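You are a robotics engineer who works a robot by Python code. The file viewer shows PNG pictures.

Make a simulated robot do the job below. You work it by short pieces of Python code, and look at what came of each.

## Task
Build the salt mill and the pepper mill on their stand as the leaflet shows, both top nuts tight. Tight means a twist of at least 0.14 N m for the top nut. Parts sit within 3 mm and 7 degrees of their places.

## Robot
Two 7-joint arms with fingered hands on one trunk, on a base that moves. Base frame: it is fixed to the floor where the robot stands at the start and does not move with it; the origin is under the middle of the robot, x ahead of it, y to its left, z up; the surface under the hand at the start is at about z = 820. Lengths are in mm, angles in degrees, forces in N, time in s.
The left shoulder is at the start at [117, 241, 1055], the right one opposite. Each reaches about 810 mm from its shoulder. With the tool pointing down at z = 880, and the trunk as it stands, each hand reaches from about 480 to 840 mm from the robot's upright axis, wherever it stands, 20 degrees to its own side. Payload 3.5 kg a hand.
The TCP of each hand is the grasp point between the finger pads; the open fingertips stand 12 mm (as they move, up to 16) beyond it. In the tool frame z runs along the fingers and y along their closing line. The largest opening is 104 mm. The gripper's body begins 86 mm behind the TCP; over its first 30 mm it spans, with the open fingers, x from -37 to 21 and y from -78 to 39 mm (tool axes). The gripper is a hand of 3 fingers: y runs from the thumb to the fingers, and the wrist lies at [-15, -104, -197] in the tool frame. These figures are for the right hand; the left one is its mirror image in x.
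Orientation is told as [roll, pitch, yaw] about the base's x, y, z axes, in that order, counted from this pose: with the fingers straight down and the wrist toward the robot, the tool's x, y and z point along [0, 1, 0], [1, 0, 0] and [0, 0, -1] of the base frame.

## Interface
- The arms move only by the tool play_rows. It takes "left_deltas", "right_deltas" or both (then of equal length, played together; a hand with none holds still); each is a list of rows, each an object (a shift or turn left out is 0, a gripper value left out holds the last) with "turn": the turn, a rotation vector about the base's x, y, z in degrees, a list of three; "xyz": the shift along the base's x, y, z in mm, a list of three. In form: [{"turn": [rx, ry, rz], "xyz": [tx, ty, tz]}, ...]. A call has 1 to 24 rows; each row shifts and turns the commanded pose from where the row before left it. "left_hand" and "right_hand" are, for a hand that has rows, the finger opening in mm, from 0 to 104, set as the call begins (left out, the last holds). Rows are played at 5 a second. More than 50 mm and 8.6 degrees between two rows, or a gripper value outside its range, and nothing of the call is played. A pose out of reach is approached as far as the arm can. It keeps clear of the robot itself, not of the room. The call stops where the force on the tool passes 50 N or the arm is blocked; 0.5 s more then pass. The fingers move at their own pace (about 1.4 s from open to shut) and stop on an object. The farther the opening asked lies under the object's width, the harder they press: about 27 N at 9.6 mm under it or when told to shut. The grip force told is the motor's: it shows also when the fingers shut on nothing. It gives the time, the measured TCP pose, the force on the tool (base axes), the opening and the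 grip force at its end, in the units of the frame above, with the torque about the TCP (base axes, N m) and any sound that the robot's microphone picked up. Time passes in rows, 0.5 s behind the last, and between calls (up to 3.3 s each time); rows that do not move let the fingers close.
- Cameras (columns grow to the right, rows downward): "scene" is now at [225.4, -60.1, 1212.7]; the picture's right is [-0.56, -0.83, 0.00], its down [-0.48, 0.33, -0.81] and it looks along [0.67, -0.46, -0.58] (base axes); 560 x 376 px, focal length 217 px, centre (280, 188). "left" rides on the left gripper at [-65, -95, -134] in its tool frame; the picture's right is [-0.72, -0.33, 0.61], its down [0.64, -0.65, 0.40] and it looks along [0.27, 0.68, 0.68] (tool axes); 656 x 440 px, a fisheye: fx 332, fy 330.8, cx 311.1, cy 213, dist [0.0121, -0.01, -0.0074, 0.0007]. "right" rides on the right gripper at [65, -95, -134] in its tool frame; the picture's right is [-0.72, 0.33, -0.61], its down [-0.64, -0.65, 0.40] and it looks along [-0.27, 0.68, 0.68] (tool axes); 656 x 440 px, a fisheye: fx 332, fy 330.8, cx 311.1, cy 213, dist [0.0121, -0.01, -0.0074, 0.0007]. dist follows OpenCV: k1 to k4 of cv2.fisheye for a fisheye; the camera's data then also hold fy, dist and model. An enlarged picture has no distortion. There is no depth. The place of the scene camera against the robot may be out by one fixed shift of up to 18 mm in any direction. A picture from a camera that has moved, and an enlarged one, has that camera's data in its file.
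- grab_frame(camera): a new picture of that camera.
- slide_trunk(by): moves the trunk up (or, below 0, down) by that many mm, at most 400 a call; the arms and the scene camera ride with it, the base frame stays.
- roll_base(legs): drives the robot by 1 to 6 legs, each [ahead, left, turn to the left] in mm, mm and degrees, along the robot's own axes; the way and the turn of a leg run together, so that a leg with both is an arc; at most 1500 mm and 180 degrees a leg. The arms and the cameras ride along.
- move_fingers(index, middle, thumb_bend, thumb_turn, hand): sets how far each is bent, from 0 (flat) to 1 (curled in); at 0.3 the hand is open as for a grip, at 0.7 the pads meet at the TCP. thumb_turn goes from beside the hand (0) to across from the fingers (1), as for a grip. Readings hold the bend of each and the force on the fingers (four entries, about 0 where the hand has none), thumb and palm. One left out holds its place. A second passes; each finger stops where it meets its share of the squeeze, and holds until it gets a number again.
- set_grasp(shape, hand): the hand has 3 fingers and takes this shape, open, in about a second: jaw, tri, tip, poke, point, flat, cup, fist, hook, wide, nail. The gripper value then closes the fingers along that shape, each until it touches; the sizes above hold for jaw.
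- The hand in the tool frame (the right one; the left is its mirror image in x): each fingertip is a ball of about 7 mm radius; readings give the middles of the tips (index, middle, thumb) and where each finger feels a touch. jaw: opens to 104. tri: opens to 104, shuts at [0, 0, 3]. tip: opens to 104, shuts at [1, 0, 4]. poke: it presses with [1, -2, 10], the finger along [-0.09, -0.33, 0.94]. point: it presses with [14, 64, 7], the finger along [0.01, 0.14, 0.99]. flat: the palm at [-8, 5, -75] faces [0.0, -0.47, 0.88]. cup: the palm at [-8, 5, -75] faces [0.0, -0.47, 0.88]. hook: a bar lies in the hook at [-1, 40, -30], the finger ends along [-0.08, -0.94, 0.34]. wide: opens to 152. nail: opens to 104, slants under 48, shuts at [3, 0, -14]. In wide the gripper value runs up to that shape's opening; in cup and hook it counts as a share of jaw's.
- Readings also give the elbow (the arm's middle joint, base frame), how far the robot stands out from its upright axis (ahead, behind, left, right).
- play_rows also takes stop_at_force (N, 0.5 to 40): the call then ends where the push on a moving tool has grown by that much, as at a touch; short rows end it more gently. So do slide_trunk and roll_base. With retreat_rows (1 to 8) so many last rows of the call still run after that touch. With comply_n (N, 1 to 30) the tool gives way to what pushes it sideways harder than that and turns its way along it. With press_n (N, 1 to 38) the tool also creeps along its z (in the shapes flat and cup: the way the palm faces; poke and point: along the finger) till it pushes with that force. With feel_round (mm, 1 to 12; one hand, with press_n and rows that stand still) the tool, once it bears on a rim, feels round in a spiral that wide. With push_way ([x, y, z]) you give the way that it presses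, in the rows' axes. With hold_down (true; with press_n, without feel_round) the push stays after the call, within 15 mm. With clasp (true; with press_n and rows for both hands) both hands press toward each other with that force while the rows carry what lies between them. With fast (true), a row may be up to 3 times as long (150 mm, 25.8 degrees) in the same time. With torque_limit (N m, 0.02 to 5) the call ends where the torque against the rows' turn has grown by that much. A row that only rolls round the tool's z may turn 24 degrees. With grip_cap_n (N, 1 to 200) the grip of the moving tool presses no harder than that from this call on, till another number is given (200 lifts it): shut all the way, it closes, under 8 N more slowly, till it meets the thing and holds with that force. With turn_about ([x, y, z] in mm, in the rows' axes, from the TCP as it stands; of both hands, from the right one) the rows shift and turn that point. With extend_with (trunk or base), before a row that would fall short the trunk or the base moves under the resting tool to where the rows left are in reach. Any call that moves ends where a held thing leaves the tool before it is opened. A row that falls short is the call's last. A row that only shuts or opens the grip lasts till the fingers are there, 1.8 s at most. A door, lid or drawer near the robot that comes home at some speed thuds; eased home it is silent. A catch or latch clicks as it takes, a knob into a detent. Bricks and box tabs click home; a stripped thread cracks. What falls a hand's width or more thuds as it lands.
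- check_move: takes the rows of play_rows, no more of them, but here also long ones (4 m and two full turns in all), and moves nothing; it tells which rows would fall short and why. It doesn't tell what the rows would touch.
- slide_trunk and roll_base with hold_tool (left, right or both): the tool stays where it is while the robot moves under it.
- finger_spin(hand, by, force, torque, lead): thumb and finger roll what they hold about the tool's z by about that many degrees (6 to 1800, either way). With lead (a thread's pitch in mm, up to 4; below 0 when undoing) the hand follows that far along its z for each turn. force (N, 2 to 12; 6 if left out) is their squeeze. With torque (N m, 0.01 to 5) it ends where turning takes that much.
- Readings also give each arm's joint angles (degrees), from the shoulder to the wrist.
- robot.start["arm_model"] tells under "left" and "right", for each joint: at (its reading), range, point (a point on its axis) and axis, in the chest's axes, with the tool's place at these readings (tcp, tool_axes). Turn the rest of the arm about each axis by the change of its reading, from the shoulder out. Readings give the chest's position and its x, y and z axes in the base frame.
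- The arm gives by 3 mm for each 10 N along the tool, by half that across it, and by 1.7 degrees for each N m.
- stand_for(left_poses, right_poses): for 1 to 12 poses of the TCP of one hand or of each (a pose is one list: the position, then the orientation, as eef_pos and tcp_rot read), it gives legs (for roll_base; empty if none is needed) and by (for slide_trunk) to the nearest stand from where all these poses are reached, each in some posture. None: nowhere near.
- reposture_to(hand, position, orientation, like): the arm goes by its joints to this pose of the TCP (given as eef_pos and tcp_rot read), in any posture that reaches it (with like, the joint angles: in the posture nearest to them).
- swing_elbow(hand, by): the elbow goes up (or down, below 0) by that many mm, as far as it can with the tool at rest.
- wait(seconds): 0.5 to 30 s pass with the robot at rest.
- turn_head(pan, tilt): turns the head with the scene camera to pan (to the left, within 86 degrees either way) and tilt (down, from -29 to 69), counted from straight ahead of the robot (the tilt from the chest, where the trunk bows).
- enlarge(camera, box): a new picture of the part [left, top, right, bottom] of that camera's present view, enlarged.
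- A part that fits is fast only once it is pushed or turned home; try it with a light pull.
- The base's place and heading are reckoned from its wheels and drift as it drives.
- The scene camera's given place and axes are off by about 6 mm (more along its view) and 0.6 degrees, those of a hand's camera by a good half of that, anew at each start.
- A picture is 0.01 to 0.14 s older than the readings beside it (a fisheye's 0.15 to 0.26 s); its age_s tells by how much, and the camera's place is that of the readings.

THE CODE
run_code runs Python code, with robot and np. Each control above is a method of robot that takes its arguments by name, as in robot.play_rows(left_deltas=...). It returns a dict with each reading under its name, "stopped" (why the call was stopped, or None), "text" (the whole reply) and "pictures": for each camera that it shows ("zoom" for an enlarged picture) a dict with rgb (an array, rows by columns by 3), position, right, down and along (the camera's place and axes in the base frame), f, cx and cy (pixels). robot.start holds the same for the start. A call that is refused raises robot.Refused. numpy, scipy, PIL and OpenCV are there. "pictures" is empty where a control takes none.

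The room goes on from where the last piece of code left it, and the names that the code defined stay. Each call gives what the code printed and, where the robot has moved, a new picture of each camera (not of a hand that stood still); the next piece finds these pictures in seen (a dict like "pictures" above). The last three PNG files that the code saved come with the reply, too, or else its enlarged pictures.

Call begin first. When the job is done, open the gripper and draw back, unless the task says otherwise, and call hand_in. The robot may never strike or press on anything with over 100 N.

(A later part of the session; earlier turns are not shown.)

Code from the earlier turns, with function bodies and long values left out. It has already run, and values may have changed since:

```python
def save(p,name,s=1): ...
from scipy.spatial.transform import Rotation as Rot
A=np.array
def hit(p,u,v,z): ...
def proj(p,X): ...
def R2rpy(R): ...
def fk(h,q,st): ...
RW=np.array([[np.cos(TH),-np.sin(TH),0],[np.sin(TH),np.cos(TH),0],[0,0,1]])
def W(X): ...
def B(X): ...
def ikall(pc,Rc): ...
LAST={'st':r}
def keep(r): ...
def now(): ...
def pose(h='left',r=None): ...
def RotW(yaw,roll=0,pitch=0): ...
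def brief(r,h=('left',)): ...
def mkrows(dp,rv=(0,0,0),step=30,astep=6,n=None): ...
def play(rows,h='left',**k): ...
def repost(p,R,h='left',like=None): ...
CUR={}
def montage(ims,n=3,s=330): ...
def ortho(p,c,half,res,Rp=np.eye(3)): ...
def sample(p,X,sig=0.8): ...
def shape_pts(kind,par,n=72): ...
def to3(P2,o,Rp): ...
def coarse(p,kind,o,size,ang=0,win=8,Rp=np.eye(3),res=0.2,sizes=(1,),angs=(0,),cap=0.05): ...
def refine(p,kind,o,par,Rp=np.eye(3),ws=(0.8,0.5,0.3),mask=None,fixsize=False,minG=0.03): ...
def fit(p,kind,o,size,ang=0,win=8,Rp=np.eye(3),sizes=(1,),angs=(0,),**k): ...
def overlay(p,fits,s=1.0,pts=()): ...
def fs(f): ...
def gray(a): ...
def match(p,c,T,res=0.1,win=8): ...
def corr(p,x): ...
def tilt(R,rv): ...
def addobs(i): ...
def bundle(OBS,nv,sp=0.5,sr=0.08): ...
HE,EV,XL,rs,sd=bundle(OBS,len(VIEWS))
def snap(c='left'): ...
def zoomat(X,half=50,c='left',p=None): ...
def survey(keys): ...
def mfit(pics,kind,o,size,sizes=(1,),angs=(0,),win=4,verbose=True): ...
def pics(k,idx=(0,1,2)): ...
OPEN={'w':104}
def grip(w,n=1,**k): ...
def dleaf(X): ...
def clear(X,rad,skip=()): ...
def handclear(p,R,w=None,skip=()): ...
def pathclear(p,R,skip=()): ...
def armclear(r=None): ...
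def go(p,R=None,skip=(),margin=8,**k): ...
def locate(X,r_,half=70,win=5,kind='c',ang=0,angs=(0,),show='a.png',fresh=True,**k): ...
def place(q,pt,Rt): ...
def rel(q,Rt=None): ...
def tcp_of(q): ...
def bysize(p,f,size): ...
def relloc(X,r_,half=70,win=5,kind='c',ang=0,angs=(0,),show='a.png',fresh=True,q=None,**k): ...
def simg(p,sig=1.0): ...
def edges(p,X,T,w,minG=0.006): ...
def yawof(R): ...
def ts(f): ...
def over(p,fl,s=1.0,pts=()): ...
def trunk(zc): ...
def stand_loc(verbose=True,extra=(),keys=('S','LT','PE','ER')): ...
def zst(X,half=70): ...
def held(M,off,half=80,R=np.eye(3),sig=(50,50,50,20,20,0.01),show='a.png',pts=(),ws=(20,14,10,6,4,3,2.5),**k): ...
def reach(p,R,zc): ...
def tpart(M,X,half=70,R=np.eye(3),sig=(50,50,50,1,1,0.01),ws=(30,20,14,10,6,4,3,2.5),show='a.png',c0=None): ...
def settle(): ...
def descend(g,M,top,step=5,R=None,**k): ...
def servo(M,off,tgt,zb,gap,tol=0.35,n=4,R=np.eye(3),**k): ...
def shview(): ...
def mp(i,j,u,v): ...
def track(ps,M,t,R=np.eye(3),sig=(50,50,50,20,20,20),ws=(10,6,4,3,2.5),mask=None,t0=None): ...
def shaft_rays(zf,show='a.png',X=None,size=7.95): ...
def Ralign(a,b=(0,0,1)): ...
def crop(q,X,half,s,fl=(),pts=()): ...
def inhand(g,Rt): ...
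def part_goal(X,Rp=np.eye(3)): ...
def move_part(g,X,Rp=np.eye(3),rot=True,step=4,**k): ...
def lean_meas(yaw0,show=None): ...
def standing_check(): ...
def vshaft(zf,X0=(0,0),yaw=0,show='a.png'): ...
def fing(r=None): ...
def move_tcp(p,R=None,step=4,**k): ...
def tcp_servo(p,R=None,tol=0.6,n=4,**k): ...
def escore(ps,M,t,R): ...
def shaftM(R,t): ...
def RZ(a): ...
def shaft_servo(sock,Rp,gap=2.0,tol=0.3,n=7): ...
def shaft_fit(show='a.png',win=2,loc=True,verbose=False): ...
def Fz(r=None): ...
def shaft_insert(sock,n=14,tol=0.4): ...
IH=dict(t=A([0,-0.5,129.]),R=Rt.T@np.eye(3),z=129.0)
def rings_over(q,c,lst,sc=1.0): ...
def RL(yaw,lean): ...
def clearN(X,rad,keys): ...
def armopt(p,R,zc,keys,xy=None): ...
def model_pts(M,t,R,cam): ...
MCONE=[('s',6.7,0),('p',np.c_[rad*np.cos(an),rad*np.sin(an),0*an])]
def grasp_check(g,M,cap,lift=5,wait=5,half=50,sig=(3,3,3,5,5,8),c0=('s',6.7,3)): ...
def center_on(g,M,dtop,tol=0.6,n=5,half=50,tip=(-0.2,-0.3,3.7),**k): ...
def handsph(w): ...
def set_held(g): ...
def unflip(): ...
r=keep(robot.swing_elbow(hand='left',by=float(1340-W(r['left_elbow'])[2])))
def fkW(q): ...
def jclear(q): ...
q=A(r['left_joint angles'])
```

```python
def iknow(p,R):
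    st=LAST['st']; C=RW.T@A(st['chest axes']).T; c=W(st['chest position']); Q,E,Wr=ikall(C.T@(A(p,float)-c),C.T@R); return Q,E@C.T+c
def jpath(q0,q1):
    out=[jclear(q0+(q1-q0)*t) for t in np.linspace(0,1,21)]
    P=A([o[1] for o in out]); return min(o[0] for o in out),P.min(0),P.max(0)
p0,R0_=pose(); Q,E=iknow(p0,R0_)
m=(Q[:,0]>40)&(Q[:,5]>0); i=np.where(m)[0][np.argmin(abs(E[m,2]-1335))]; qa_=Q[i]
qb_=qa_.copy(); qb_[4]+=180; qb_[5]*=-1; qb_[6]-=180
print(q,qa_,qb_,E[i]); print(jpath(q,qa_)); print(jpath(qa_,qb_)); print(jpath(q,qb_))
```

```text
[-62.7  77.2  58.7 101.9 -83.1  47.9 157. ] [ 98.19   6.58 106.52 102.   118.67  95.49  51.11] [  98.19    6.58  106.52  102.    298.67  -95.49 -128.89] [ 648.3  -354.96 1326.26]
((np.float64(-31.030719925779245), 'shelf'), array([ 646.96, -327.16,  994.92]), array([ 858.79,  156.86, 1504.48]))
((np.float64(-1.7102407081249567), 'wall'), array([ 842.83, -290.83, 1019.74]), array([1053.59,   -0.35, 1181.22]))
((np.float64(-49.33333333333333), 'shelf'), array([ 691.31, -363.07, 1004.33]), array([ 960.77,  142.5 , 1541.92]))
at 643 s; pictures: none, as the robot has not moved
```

```python
m=(Q[:,0]>40)&(Q[:,5]>0)&(E[:,1]>0)
for i in np.where(m)[0][:12]: print(Q[i],E[i])
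i=np.where(m)[0][np.argmin(abs(E[m,2]-1335))]; qa_=Q[i]
qb_=qa_.copy(); qb_[4]+=180; qb_[5]*=-1; qb_[6]-=180
print(q,qa_,qb_,E[i]); print(jpath(q,qa_)); print(jpath(qa_,qb_)); print(jpath(q,qb_))
```

```text
[ 167.08  122.2  -145.13  102.   -103.11   75.32  155.36] [ 676.63   17.91 1162.21]
[ 161.97  118.52 -144.7   102.    -99.84   70.59  156.37] [ 681.27   28.17 1180.68]
[ 156.1   114.88 -143.44  102.    -96.54   65.81  157.11] [ 685.79   36.4  1200.18]
[ 149.08  111.33 -140.95  102.    -93.18   61.01  157.56] [ 690.12   42.53 1220.47]
[ 140.27  107.94 -136.63  102.    -89.68   56.19  157.71] [ 694.22   46.48 1241.35]
[ 128.62  104.86 -129.42  102.    -85.98   51.37  157.48] [ 698.05   48.21 1262.58]
[ 112.68  102.34 -117.9   102.    -81.97   46.57  156.81] [ 701.57   47.69 1283.92]
[  91.47  100.82 -101.09  102.    -77.51   41.82  155.58] [ 704.72   44.95 1305.15]
[ 67.27 100.72 -81.29 102.   -72.42  37.16 153.61] [ 707.49   40.   1326.03]
[ 45.48 102.09 -63.89 102.   -66.42  32.65 150.65] [ 709.84   32.9  1346.33]
[-62.7  77.2  58.7 101.9 -83.1  47.9 157. ] [ 67.27 100.72 -81.29 102.   -72.42  37.16 153.61] [ 67.27 100.72 -81.29 102.   107.58 -37.16 -26.39] [ 707.49   40.   1326.03]
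((np.float64(50.94478342070737), 'leaf'), array([ 813.01, -367.09, 1036.36]), array([ 858.79, -290.8 , 1053.19]))
((np.float64(87.50555875138599), 'shelf'), array([ 850.71, -375.54, 1046.07]), array([ 955.33, -290.76, 1142.1 ]))
((np.float64(58.3981457927878), 'leaf'), array([ 804.27, -469.1 , 1046.1 ]), array([ 923.06, -290.76, 1162.59]))
at 643 s; pictures: none, as the robot has not moved
```

```python
r=repost(p0,R0_,like=qa_); brief(r); fing()
if abs(r['left_joint angles'][0]-qa_[0])<40:
    q=A(r['left_joint angles']); qb_=q.copy(); qb_[4]+=180; qb_[5]*=-1; qb_[6]-=180; print(jpath(q,qb_))
    r=repost(p0,R0_,like=qb_); brief(r); fing()
settle(); Rt=pose()[1]
g=tpart(MCONE,tcp_of(snap())[0]+Rt@IH['t'],half=50,R=Rt@IH['R'],sig=(3,3,3,5,5,8),ws=(14,10,6,4,3,2.5))
```

```text
t 648.1 stopped None
left W [ 857.86 -291.02 1046.2 ] [  0.1  -0.1 -79.7] F [-0.37 -0.62 -0.6 ] T [0.06, -0.02, 0.01] w 18.3 gf 4.9 elb [ 705.59   43.36 1297.1 ] q [-67.6, 79.1, 59.3, 100.7, -81.5, 44.3, 156.1]
w 18.3 gf 4.9 [[-3.2, 15.7, -13.4], [9.0, -3.5, -57.2], [-1.9, -19.3, -14.1]] [4.5, 0.0, 0.0, 0.1, 4.3, 0.0] F [-0.37 -0.62 -0.6 ]
t [-6.03  5.06 28.38] axis-lean(u,v) [-8.07 -2.67] yaw 3.5 inl 0.25 rms 0.29 sd [0.27 0.3  0.39 0.47 0.41 0.56] W [ 852.01 -285.44 1074.73]
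at 649 s; pictures: scene, a.png
```

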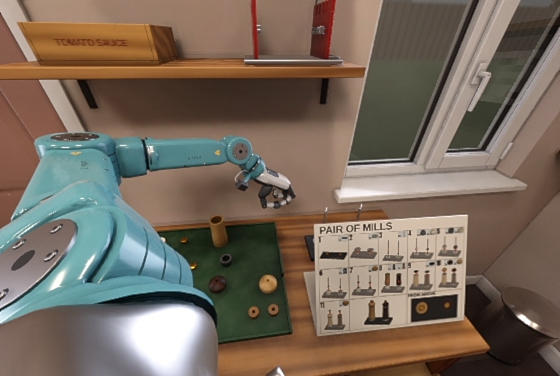

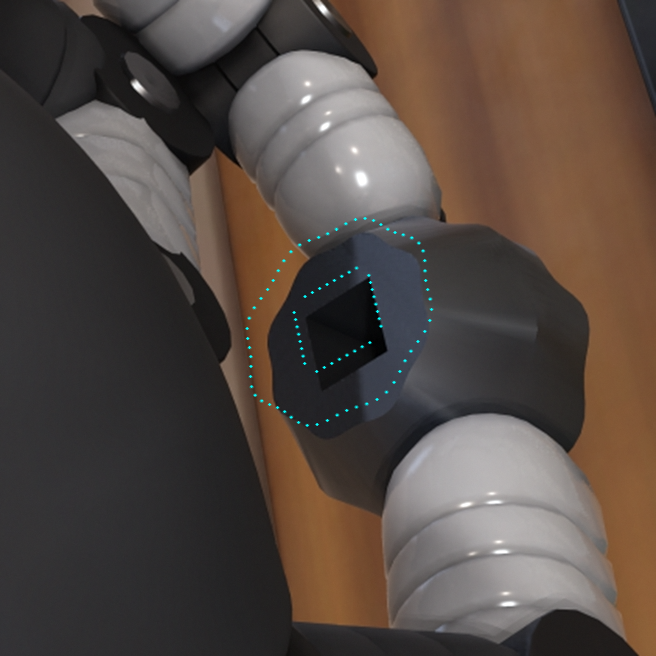

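```python
q=A(LAST['st']['left_joint angles']); qb_=q.copy(); qb_[0]=-60; qb_[4]+=180; qb_[5]*=-1; qb_[6]-=180; print(LAST['st']['chest position'],jpath(q,qb_))
r=repost(p0,R0_,like=qb_); brief(r); fing(); print(r['chest position'])
settle(); Rt=pose()[1]
g=tpart(MCONE,tcp_of(snap())[0]+Rt@IH['t'],half=50,R=Rt@IH['R'],sig=(3,3,1,5,5,8),c0=('s',6.7,3,(-8,-4,0,4,8)))
```

```text
[117.5, -295.0, 1325.0] ((np.float64(76.09120726891979), 'shelf'), array([ 849.26, -392.56, 1047.15]), array([ 974.29, -290.03, 1196.78]))
Traceback (most recent call last):
  File "code102", line 3, in <module>
    r=repost(p0,R0_,like=qb_); brief(r); fing(); print(r['chest position'])
  File "code17", line 5, in repost
    return keep(robot.reposture_to(**k))
                ~~~~~~~~~~~~~~~~~~^^^^^
Refused: it found no way there; nothing moved
at 649 s; pictures: scene
```

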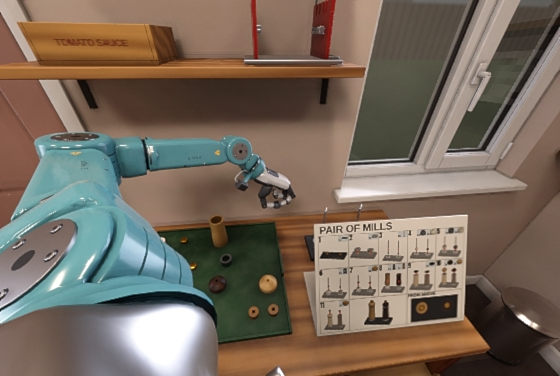

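```python
r=keep(robot.swing_elbow(hand='left',by=-40)); brief(r)
def jrows(q0,q1,n):
    rows=[];pp,Rp,_=fkW(q0)
    for t in np.linspace(0,1,n+1)[1:]:
        p,R,_=fkW(q0+(q1-q0)*t); rows+=mkrows(p-pp,Rot.from_matrix(R@Rp.T).as_rotvec(degrees=True),n=1); pp,Rp=p,R
    return rows
def jmove(q1,n):
    q0=A(LAST['st']['left_joint angles']); c=jpath(q0,q1); print(c)
    if c[0][0]<30: raise RuntimeError('too close')
    rows=jrows(q0,q1,n); cm=robot.check_move(left_deltas=rows)['text']
    if 'every row' not in cm: raise RuntimeError(cm)
    r=play(rows); brief(r); return r
q=A(r['left_joint angles']); q[5]=-15; r=jmove(q,16); fing()
```

```text
t 649.9 stopped None
left W [ 857.76 -289.85 1046.6 ] [  0.4  -0.2 -79.5] F [ 0.19  0.53 -0.5 ] T [0.0, -0.02, -0.02] w 18.3 gf 5.2 elb [ 696.57   44.   1258.  ] q [-40.3, 72.8, 41.0, 101.1, -89.6, 53.6, 157.2]
((np.float64(69.18551207478617), 'shelf'), array([ 859.44, -380.79, 1044.74]), array([ 964.91, -289.92, 1256.44]))
t 653.5 stopped None
left W [ 964.21 -377.58 1257.5 ] [ 21.5 -65.2 -75. ] F [ 0.26 -0.32 -0.1 ] T [0.04, -0.01, 0.03] w 18.2 gf 4.7 elb [ 672.81   14.5  1157.1 ] q [-10.8, 55.8, 34.7, 102.1, -90.8, 8.9, 142.2]
w 18.2 gf 4.7 [[-2.7, 16.1, -14.4], [9.0, -3.5, -57.2], [-1.9, -19.3, -14.1]] [5.0, 0.0, 0.0, 0.0, 5.1, 0.0] F [ 0.26 -0.32 -0.1 ]
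at 654 s; pictures: scene, left
```

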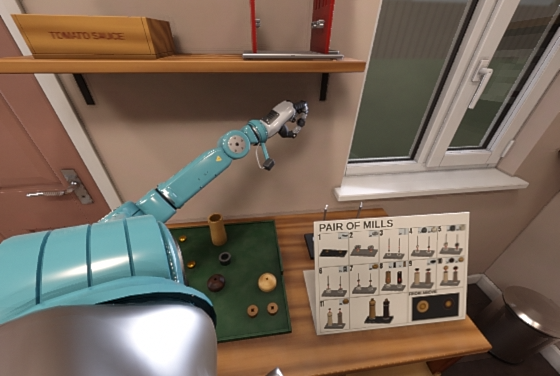

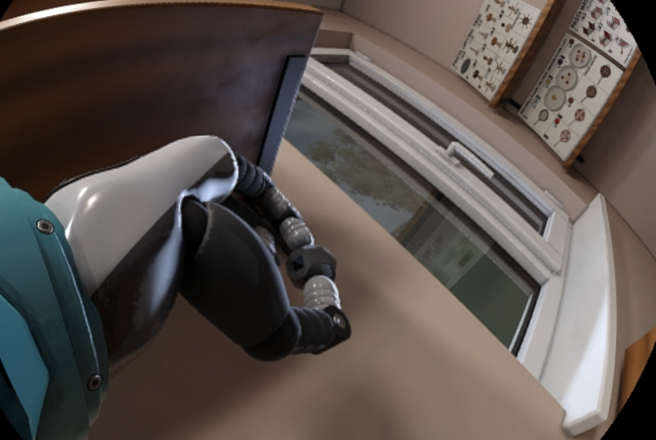

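```python
q=A(LAST['st']['left_joint angles']); qb_=q.copy(); qb_[4]+=180; qb_[5]*=-1; qb_[6]-=180; print(jpath(q,qb_))
try:
    r=repost(*pose(),like=qb_); brief(r); fing()
except robot.Refused as e: print(e)
```

```text
((np.float64(38.77938516995914), 'shelf'), array([ 959.85, -379.45, 1258.92]), array([ 981.29, -364.4 , 1290.35]))
t 657.6 stopped None
left W [ 964.34 -377.85 1257.5 ] [ 21.6 -65.2 -75. ] F [-0.78  0.96 -0.7 ] T [-0.04, 0.0, 0.0] w 18.3 gf 4.9 elb [ 685.18   35.05 1199.6 ] q [-22.8, 64.5, 35.5, 102.1, 90.4, 2.7, -31.0]
w 18.3 gf 4.9 [[-2.7, 16.1, -14.4], [9.0, -3.5, -57.2], [-1.8, -18.8, -14.8]] [5.4, 0.0, 0.1, 0.0, 5.6, 0.0] F [-0.78  0.96 -0.7 ]
at 658 s; pictures: scene
```

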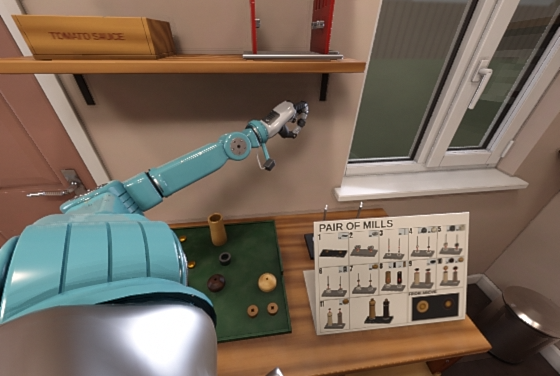

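```python
q=A(LAST['st']['left_joint angles']); q[5]=-58; r=jmove(q,16)
r=go((865,-320,1045),RotW(-80),step=15); brief(r)
r=go((875,-420,1048),RotW(-80),step=15); brief(r)
r=trunk(1140); brief(r)
r=go((880,-500,1045),step=20); r=go((881,-576,1032),RotW(-79),step=15); brief(r); print(armclear()); fing()
```

```text
((np.float64(67.35649760169099), 'shelf'), array([ 853.02, -385.54, 1068.29]), array([ 963.09, -325.27, 1258.34]))
t 661.8 stopped None
left W [ 854.62 -323.09 1068.5 ] [  0.9 -10.8 -84.9] F [ 0.1   0.27 -0.4 ] T [-0.01, 0.02, 0.04] w 18.6 gf 4.7 elb [ 696.64   48.34 1256.6 ] q [-46.9, 74.3, 47.5, 101.8, -77.4, 45.1, 146.7]
t 662.7 stopped None
left W [ 862.88 -320.23 1044.4 ] [  0.3  -0.1 -79.8] F [-0.61  0.6   1.2 ] T [0.04, -0.02, 0.0] w 18.6 gf 5.1 elb [ 713.2    20.64 1281.1 ] q [-50.0, 82.6, 44.8, 98.5, -83.8, 46.4, 159.6]
t 664.6 stopped None
left W [ 874.51 -421.84 1046.9 ] [ -0.3   0.2 -79.8] F [ 0.3  -0.41  0.7 ] T [0.0, -0.02, 0.0] w 18.8 gf 5.3 elb [ 750.59  -95.76 1366.  ] q [-48.8, 112.7, 24.3, 85.3, -54.7, 27.3, 154.3]
t 667.8 stopped None
left W [ 876.24 -420.81 1047.  ] [ -0.2   0.1 -79.8] F [ 0.27  0.13 -0.1 ] T [0.01, 0.04, 0.05] w 18.8 gf 5.0 elb [ 746.61  -61.42 1226.2 ] q [-0.3, 106.6, 14.8, 93.5, -65.7, 56.4, 167.1]
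t 670.8 stopped None
left W [ 882.71 -575.47 1032.2 ] [  0.1  -0.3 -79.5] F [ 0.45  0.21 -0.9 ] T [0.0, -0.03, -0.01] w 18.8 gf 5.0 elb [ 744.34 -229.76 1259.6 ] q [-39.1, 133.4, 34.2, 67.4, -44.8, 44.4, 161.2]
(np.float64(112.82197798413182), 'shelf')
w 18.8 gf 5.0 [[-2.6, 16.3, -13.9], [9.0, -3.5, -57.2], [-2.6, -18.5, -16.0]] [4.2, 0.0, 0.0, 0.0, 4.2, 0.1] F [ 0.45  0.21 -0.9 ]
at 671 s; pictures: scene, right, left
```

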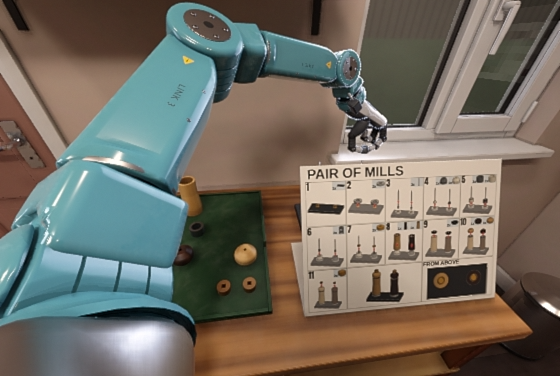

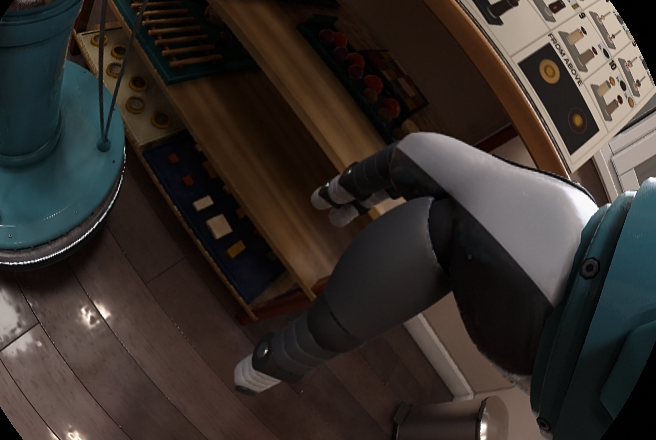

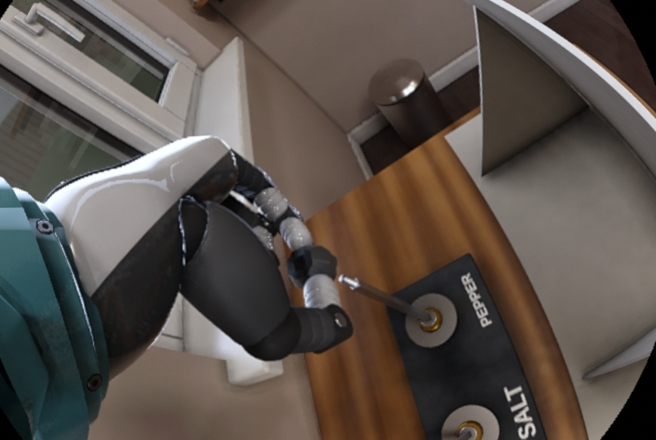

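```python
Rt=pose()[1]
for rows in (mkrows((0,0,-75),n=3), mkrows((0,0,-45),n=2)+mkrows((0,0,0),-22*Rt[:,1],n=4)+mkrows((0,0,-100),n=6)):
    print(robot.check_move(left_deltas=rows)['text'].split('\n')[0])
def hfit(M,half=50,show='a.png',win=1.5,sig=(1,1,0.5,3,3,4),pts=(),angs=(-4,0,4),loc=True,Ms=None):
    if loc: stand_loc(False)
    pt,Rt=CUR['pt'],CUR['Rt']; t=pt+Rt@IH['t'];R=Rt@IH['R']; q=zst(t,half); gr=np.arange(-win,win+.01,0.25)
    _,a,b,c=max((escore([q],Ms or M,t+A([a,b,0]),RZ(c)@R),a,b,c) for a in gr for b in gr for c in angs)
    g=track(q,M,t+A([a,b,0]),RZ(c)@R,sig=sig,ws=(6,4,3,2.5)); CUR['q']=q
    if g['inl']>0.35: IH.update(t=Rt.T@(g['t']-pt),R=Rt.T@g['R'])
    if show: save(over(q,[g],pts=pts),show)
    return g
TIPZ=1013.4
def tip_of(name,half=35,show='b.png'):
    """shaft tip sphere centre from one view, at known height"""
    X=A([*XL[name][:2],TIPZ]); q=zst(X,half); o=A(q['position']); n=(o-X)/np.linalg.norm(o-X); e1=np.cross([0,0,1],n);e1/=np.linalg.norm(e1);e2=np.cross(n,e1)
    Rp=A([e1,e2,n]).T; f=fit(q,'c',X,2.5,win=2,Rp=Rp,fixsize=True,mask=lambda P,N:N[:,1]>-0.1)
    T=hit(q,*proj(q,f['c']),TIPZ)
    if show: save(overlay(q,[f]),show)
    return T,f['inl']
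settle(); g=hfit(MCONE,win=3,angs=range(-10,11,2)); print(ts(g),IH['t']); print(tip_of('pep'),XL['pep'])
```

```text
every row is in reach
every row is in reach
t [ 880.84 -573.45 1054.04] axis-lean(u,v) [0.02 4.31] yaw 0.4 inl 0.90 rms 0.39 sd [0.18 0.2  0.27 0.23 0.23 0.34] [ -1.98  -2.67 -21.74]
(array([ 879.43, -576.29, 1013.4 ]), 0.5208333333333334) [ 879.81 -576.37  856.29]
at 672 s; pictures: scene, a.png, b.png
```

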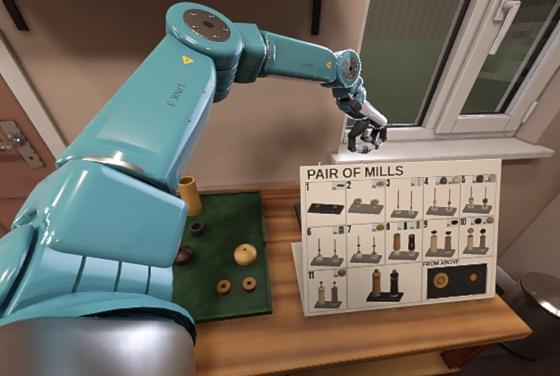

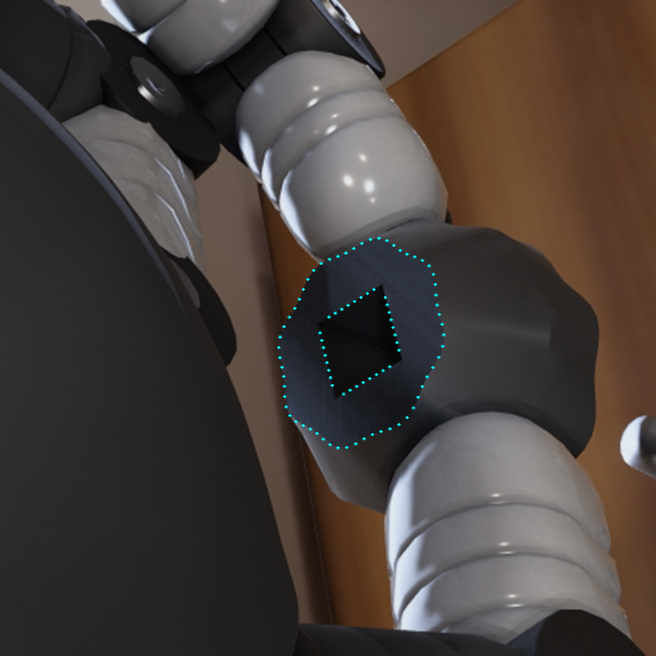

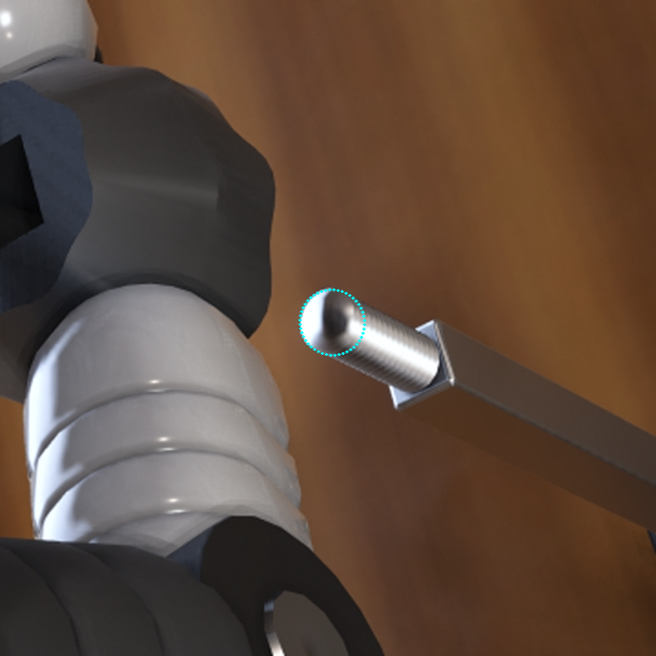

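```python
def align(M,name,ztop,zb,yaw=None,tol=0.45,n=7,rtol=1.0,**k):
    """bring the held part upright over the shaft; zb: bottom below its origin"""
    tgt=A([*XL[name][:2],ztop])
    for it in range(n):
        settle(); g=hfit(M,**k); e=g['t']-zb*g['R'][:,2]-(tgt-A([0,0,zb]))
        Rp=RZ(yawof(g['R']) if yaw is None else yaw+90*np.round((yawof(g['R'])-yaw)/90)); rv=Rot.from_matrix(Rp@g['R'].T).as_rotvec(degrees=True)
        print('  bottom err',e,'rot',rv,'inl %.2f'%g['inl'],'F',Fz())
        if g['inl']<0.35: raise RuntimeError('bad fit')
        big=np.abs(rv[:2]).max()>rtol or abs(rv[2])>1.5
        if (np.hypot(*e[:2])<tol and abs(e[2])<1.2 and not big) or it==n-1: break
        if big: move_part(g,tgt,Rp,stop_at_force=3)
        else: play(mkrows(-e*(0.7 if np.linalg.norm(e)<1.2 else 1),step=4),stop_at_force=3)
    return g
g=align(MCONE,'pep',1036,16.7,yaw=0)
def down(M,dz,name,step=1.0,force=2,**k):
    r=play(mkrows((0,0,-dz),step=step),stop_at_force=force); settle(); g=hfit(M,**k)
    print('  top',g['t']-A([*XL[name][:2],0]),'lean',np.degrees(g['R'][:2,2]),'yaw %.1f inl %.2f'%(yawof(g['R']),g['inl']),'F',Fz(),'in hand',IH['t']); return g
g=down(MCONE,14,'pep')
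```

```text
bottom err [ 1.69  1.   17.46] rot [ 4.77  0.24 -0.28] inl 0.97 F [ 0.71 -0.11  0.6 ]
  bottom err [-1.15 -0.71 -0.43] rot [ 0.    0.44 -0.42] inl 0.97 F [ 0.52 -0.64 -0.1 ]
  bottom err [0.58 0.23 0.62] rot [-0.06  0.47 -0.42] inl 0.98 F [-0.01 -0.22 -0.1 ]
  bottom err [-0.52  0.31 -0.05] rot [-0.04  0.55 -0.42] inl 0.99 F [ 0.57 -0.51 -0.4 ]
  bottom err [-0.48  0.31 -0.07] rot [-0.01  0.53 -0.39] inl 0.98 F [-0.12  0.5  -0.3 ]
  bottom err [0.29 0.66 0.01] rot [-0.44  0.77  3.4 ] inl 0.99 F [-1.16  0.12 -0.1 ]
  bottom err [-0.1  -1.2  -0.21] rot [ 1.05 -0.17 -2.65] inl 0.97 F [ 0.13 -0.05 -0.4 ]
  top [  -0.16   -0.61 1022.03] lean [0.08 1.22] yaw 2.6 inl 0.96 F [-0.27  0.1  -0.8 ] in hand [ -1.37  -2.08 -20.64]
at 685 s; pictures: scene, left, a.png
```

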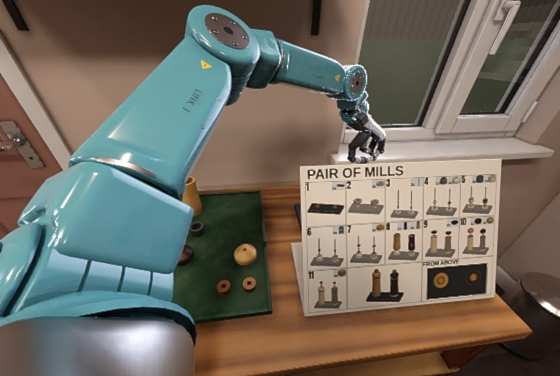

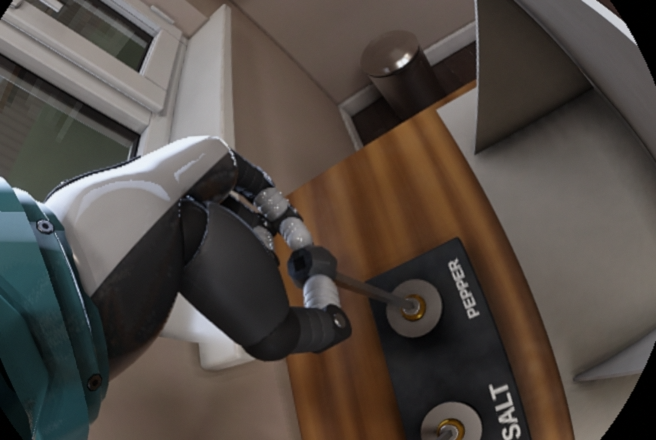

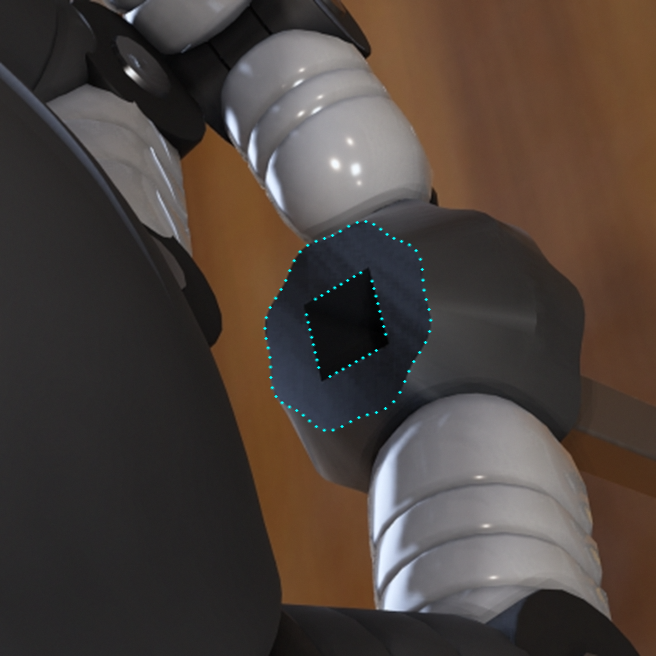

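```python
g=align(MCONE,'pep',1020.5,16.7,yaw=-0.8,tol=0.5,n=4)
g=down(MCONE,16,'pep')
```

```text
bottom err [-0.06 -0.98  1.41] rot [ 1.24 -0.11 -3.36] inl 0.97 F [-0.13  0.05 -1.  ]
  bottom err [ 0.37  0.11 -0.44] rot [-0.04 -0.44 -0.02] inl 0.97 F [0.73 0.34 0.5 ]
  top [  -0.33   -0.32 1004.49] lean [ 0.24 -0.12] yaw -0.7 inl 0.80 F [ 0.51  0.57 -0.2 ] in hand [ -1.35  -2.04 -20.56]
at 691 s; pictures: scene, left, a.png
```

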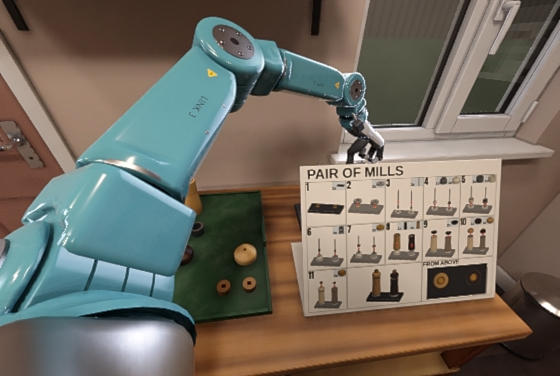

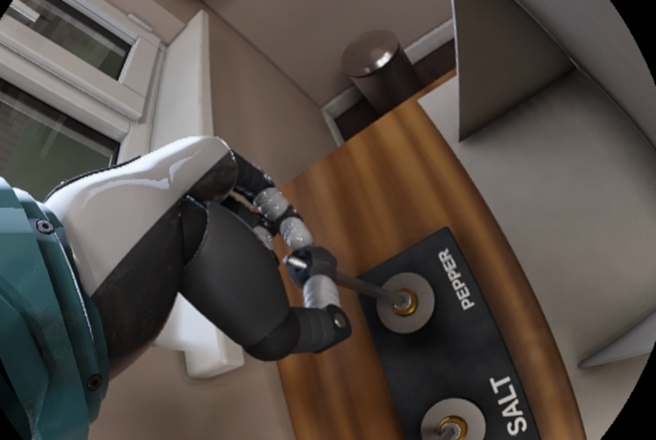

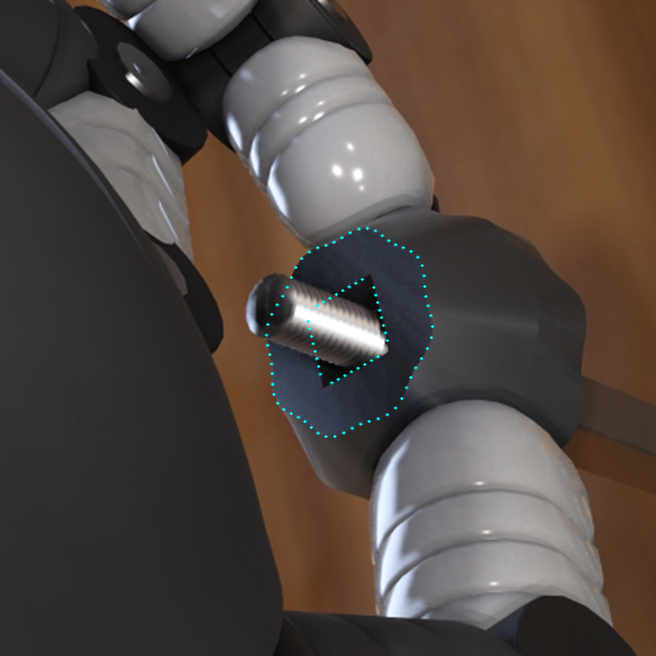

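```python
def lean_plan(name,own,oth,G,leans=(20,24,28,32),w=None):
    pt,Rt=CUR['pt'],CUR['Rt']; hs=handsph(OPEN['w'] if w is None else w); hs2=hs[(hs[:,2]<-44)]; zc=LAST['st']['chest position'][2]
    for a in leans:
        R=Rot.from_rotvec(-np.radians(a)*Rt[:,1]).as_matrix()@Rt; out=[]
        for zg in (960,930,915,900,885,868):
            p_=A([*XL[name][:2],zg])-R@A(G); out.append('%d: own %.0f oth %.0f arm %.0f'%(zg,clearN(p_+hs2[:,:3]@R.T,hs2[:,3],(own,)),clearN(p_+hs[:,:3]@R.T,hs[:,3],(oth,)),armopt(p_,R,zc,(own,oth))[0]))
        print(a,out)
GN=(-2.0,0,-14.0); print(R2rpy(CUR['Rt'])); lean_plan('pep','shP','shS',GN); brief(LAST['st'])
```

```text
[  0.19   5.47 -79.76]
20 ['960: own 9 oth 44 arm 61', '930: own 4 oth 32 arm 48', '915: own 4 oth 25 arm 41', '900: own 4 oth 20 arm 30', '885: own 4 oth 16 arm 17', '868: own 4 oth 11 arm 3']
24 ['960: own 11 oth 45 arm 52', '930: own 10 oth 34 arm 39', '915: own 10 oth 28 arm 32', '900: own 10 oth 22 arm 26', '885: own 10 oth 13 arm 14', '868: own 10 oth 8 arm 1']
28 ['960: own 13 oth 45 arm 38', '930: own 13 oth 36 arm 24', '915: own 13 oth 31 arm 16', '900: own 13 oth 21 arm -99', '885: own 13 oth 11 arm -99', '868: own 13 oth 5 arm -99']
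32 ['960: own 14 oth 45 arm -99', '930: own 14 oth 39 arm -99', '915: own 14 oth 30 arm -99', '900: own 14 oth 18 arm -99', '885: own 14 oth 8 arm -99', '868: own 14 oth 1 arm -99']
t 691.3 stopped None
left W [ 881.09 -575.78  983.7 ] [  0.2   5.5 -79.8] F [ 0.51  0.57 -0.2 ] T [-0.04, -0.01, 0.0] w 18.7 gf 5.0 elb [ 744.64 -251.46 1245.2 ] q [-45.4, 136.8, 33.1, 64.0, -42.6, 44.7, 159.8]
at 691 s; pictures: none, as the robot has not moved
```

```python
g=down(MCONE,8,'pep',show=None)
def lean_hand(a,G,n=8):
    Rt=CUR['Rt']; rows=mkrows((0,0,0),-a*Rt[:,1],n=n)
    r=play(rows,turn_about=[float(x) for x in B(Rt@A(G))],stop_at_force=3); settle()
    Rw=Rt@IH['R']; tw=Rt@IH['t']; stand_loc(False); R2=CUR['Rt']
    IH.update(R=R2.T@Rw,t=A(G)+R2.T@(tw-Rt@A(G)))
    return r
r=lean_hand(23,GN); brief(r); fing()
g=hfit(MCONE,half=70,win=2.5); print(ts(g))
```

```text
top [ -0.41  -0.22 996.17] lean [0.45 0.64] yaw 1.7 inl 0.79 F [-0.2  -0.76 -0.2 ] in hand [ -1.85  -2.24 -20.43]
t 695.9 stopped None
left W [ 874.17 -576.8   976.9 ] [-22.6   6.  -79.5] F [0.77 0.25 0.5 ] T [-0.01, 0.02, -0.01] w 18.0 gf 5.5 elb [ 748.32 -282.07 1187.1 ] q [-62.4, 137.6, 46.7, 37.9, -21.7, 65.5, 148.6]
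w 17.3 gf 4.8 [[-3.1, 16.3, -13.2], [9.0, -3.5, -57.2], [-2.2, -18.0, -15.1]] [5.1, 0.0, 0.0, 0.1, 5.0, 0.0] F [ 0.28  0.35 -0.5 ]
t [ 878.73 -576.42  995.7 ] axis-lean(u,v) [ 2.67 -0.59] yaw -0.6 inl 0.74 rms 0.41 sd [0.07 0.19 0.34 0.41 0.47 0.5 ]
at 697 s; pictures: scene, left, a.png
```

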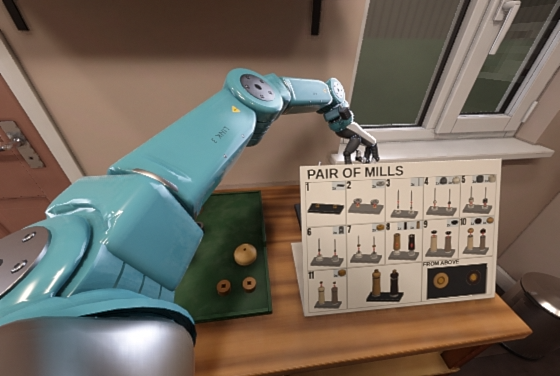

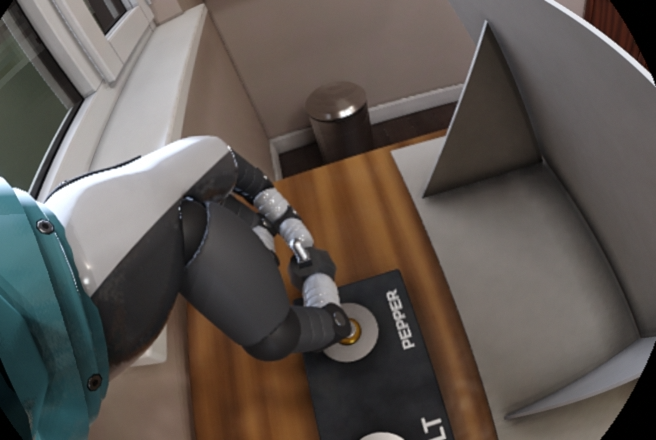

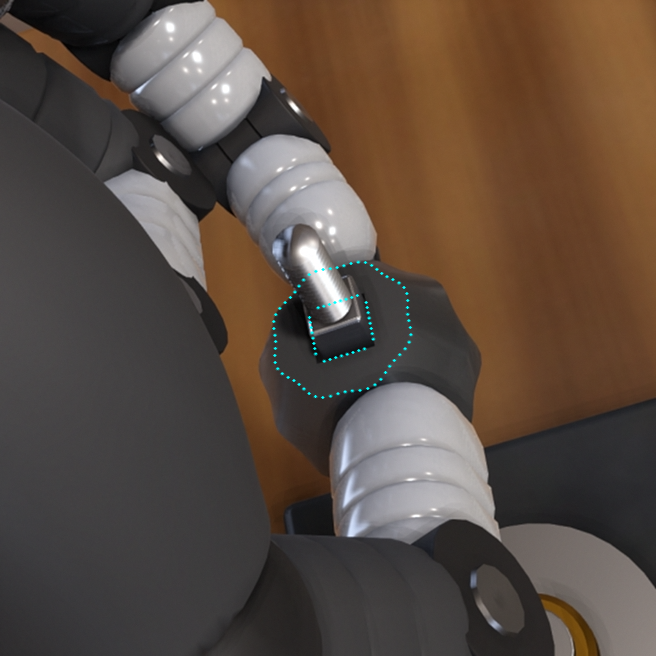

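```python
def slide_down(M,name,own,ztop_end,stepz=20,force=3,half=70,minarm=14,G=None):
    oth='shS' if own=='shP' else 'shP'
    while True:
        pt,Rt=CUR['pt'],CUR['Rt']; t=pt+Rt@IH['t']; e=t-A([*XL[name][:2],ztop_end]); dz=min(stepz,e[2])
        if dz<1: break
        rows=mkrows((-e[0]*0.7,-e[1]*0.7,-dz),step=3); cm=robot.check_move(left_deltas=rows)['text']
        if 'every row' not in cm: print(cm); break
        r=play(rows,stop_at_force=force); settle(); stand_loc(False); a=armclear(); h=handclear(CUR['pt'],CUR['Rt'],skip=(own,'rS','rP'))
        print('  part',CUR['pt']+CUR['Rt']@IH['t']-A([*XL[name][:2],0]),'F',Fz(),'w',r['left_grip_width'],'arm %.0f %s hand %.0f %s'%(*a,*h),'elb',W(r['left_elbow']))
        if r['stopped'] or a[0]<minarm+8 or h[0]<minarm: break
    save(zst(CUR['pt']+CUR['Rt']@IH['t'],90),'a.png')
slide_down(MCONE,'pep','shP',902); brief(LAST['st'])
```

```text
part [ -0.16   0.49 975.3 ] F [-0.36 -0.17  0.1 ] w 17.2 arm 54 leaf hand 51 shS elb [ 751.14 -280.54 1180.5 ]
  part [  0.54  -0.62 954.59] F [-0.3   0.63  0.2 ] w 17.1 arm 43 leaf hand 41 shS elb [ 749.62 -288.42 1169.2 ]
  part [  0.52   0.38 934.37] F [-0.01 -0.22 -0.6 ] w 17.0 arm 34 leaf hand 34 shS elb [ 745.67 -295.56 1164.8 ]
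  part [ -0.37   0.51 914.56] F [ 0.41  0.3  -0.8 ] w 17.0 arm 22 leaf hand 26 shS elb [ 738.25 -311.59 1166.6 ]
left hand would fall short: row 4 (row 4: joint 1, 2 at its end (1 is at the shoulder); short by 4.0 mm and 0.0 degrees; another posture of the arm reaches the last pose; with extend_with the robot looks for a place from which the rows are in reach)
left fingertips at the last pose, as now bent (base frame): [[547.0, -910.0, 893.0], [578.0, -903.0, 931.0], [557.0, -878.0, 897.0]]
t 707.1 stopped None
left W [ 875.21 -576.43  895.1 ] [-22.5   6.  -79.5] F [ 0.41  0.3  -0.8 ] T [-0.02, 0.0, 0.03] w 17.0 gf 4.9 elb [ 738.25 -311.59 1166.6 ] q [-66.3, 146.1, 14.1, 36.4, 18.3, 59.4, 130.5]
at 707 s; pictures: scene, left, a.png
```

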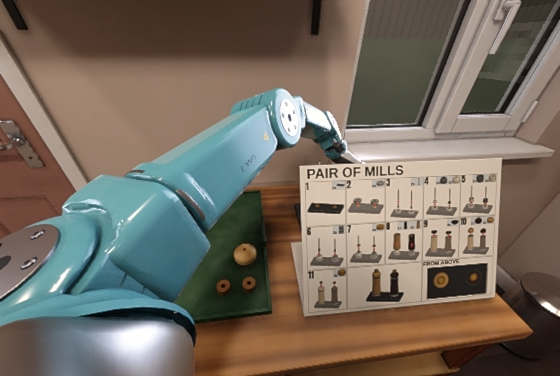

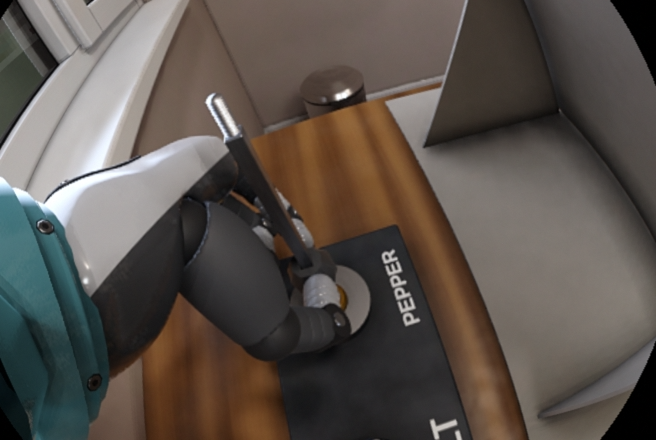

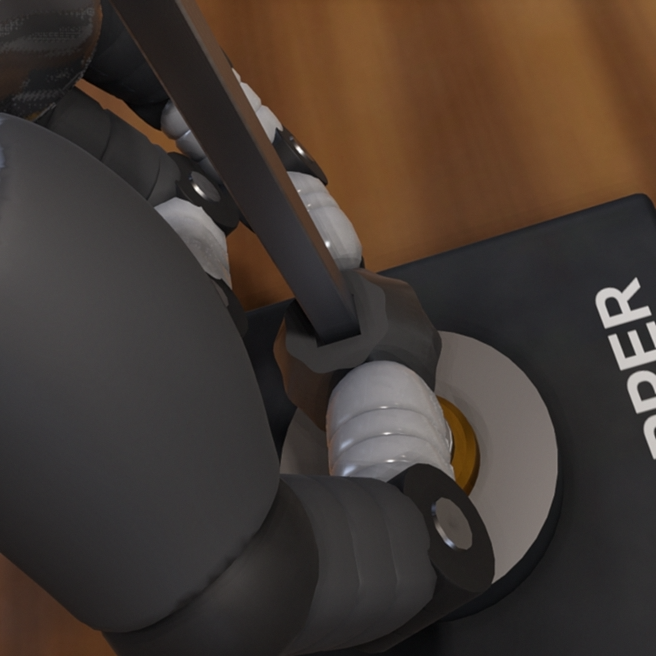

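```python
import inspect
now(); stand_loc(); 
r=grip(34,3); r=settle(); brief(r); fing()
stand_loc(); save(zst(A([*XL['pep'][:2],875]),90),'a.png')
```

```text
loc ['PE', 'ER'] dx [-0.31 -0.69  1.05  0.04 -0.    0.02] maxres 0.14 TCP [ 875.95 -576.73  894.53] [-22.6    5.99 -79.48]
t 709.9 stopped None
left W [ 875.21 -576.43  895.3 ] [-22.5   6.  -79.5] F [0.23 0.22 0.  ] T [0.0, -0.04, -0.02] w 35.0 gf 0.1 elb [ 738.25 -311.59 1166.6 ] q [-66.2, 146.1, 14.1, 36.4, 18.3, 59.4, 130.5]
w 35.0 gf 0.1 [[-1.9, 24.5, -13.7], [8.2, -3.1, -46.8], [-1.3, -25.3, -14.8]] [0.0, 0.1, 0.1, 0.0, 0.0, 0.0] F [0.23 0.22 0.  ]
loc ['PE', 'ER'] dx [-0.26 -0.71  1.08  0.04 -0.    0.02] maxres 0.14 TCP [ 875.92 -576.77  894.62] [-22.6    5.98 -79.48]
at 710 s; pictures: scene, left, a.png
```

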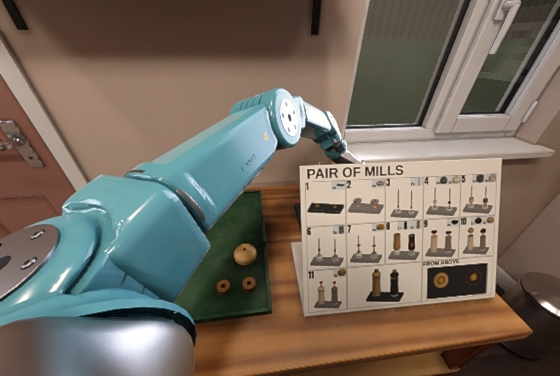

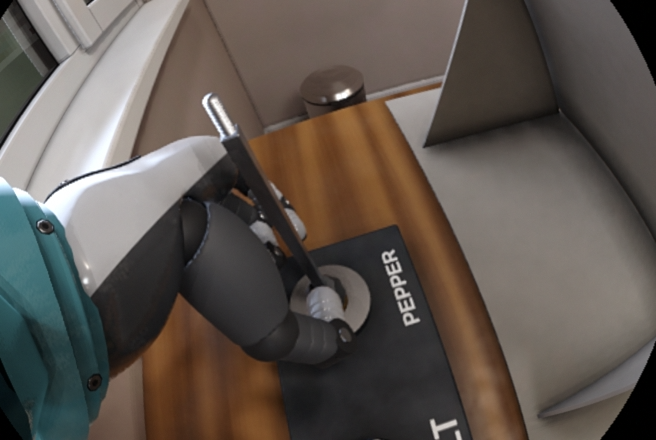

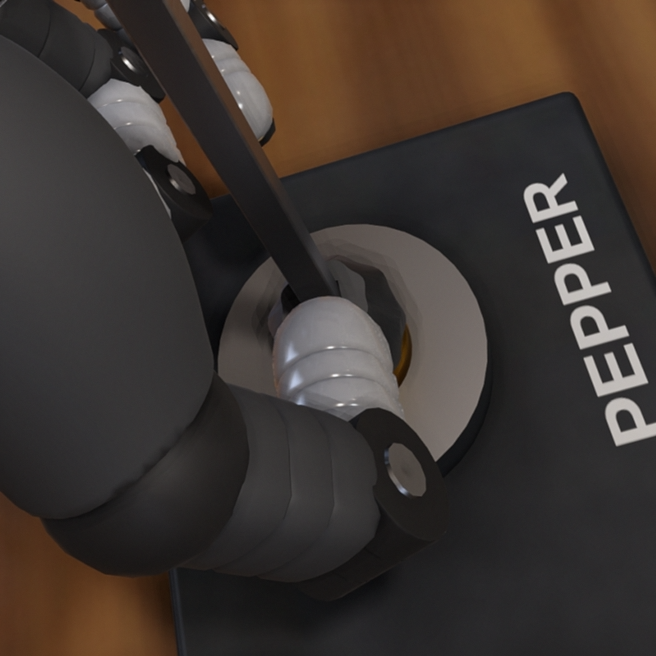

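```python
p,R=pose()
for k in range(3):
    r=play(mkrows((0,0,52),step=6),stop_at_force=3); print(pose()[0],Fz(),armclear(),r['left_joint angles'])
    if r['stopped']: break
settle(); stand_loc()
q=zst(A([*XL['pep'][:2],870]),40)
g=track(q,MCONE,A([*XL['pep'][:2],876]),np.eye(3),sig=(1,1,5,1,1,20)); print(ts(g)); save(over(q,[g]),'a.png')
```

```text
[ 875.8  -576.04  946.7 ] [ 0.51 -0.86  0.  ] (np.float64(52.47731742914843), 'leaf') [-59.0, 146.3, 11.5, 38.4, 16.4, 62.3, 134.1]
[ 874.52 -577.08  998.4 ] [ 0.01 -1.43 -0.2 ] (np.float64(75.81316492353517), 'leaf') [-54.6, 145.6, 15.8, 36.7, 8.5, 66.8, 140.0]
[ 874.01 -575.99 1051.3 ] [-0.41 -0.3   0.2 ] (np.float64(78.63002269652384), 'wall') [-52.4, 147.7, 15.0, 29.4, 8.2, 74.8, 143.7]
loc ['LT', 'PE', 'ER'] dx [-0.38 -1.28  0.64  0.1  -0.02  0.  ] maxres 0.07 TCP [ 875.52 -577.82 1051.28] [-22.58   6.01 -79.48]
t [ 879.75 -576.77  875.74] axis-lean(u,v) [ 0.09 -0.01] yaw -0.1 inl 0.43 rms 0.19 sd [0.09 0.35 1.52 0.9  0.93 0.64]
at 718 s; pictures: scene, left, a.png
```

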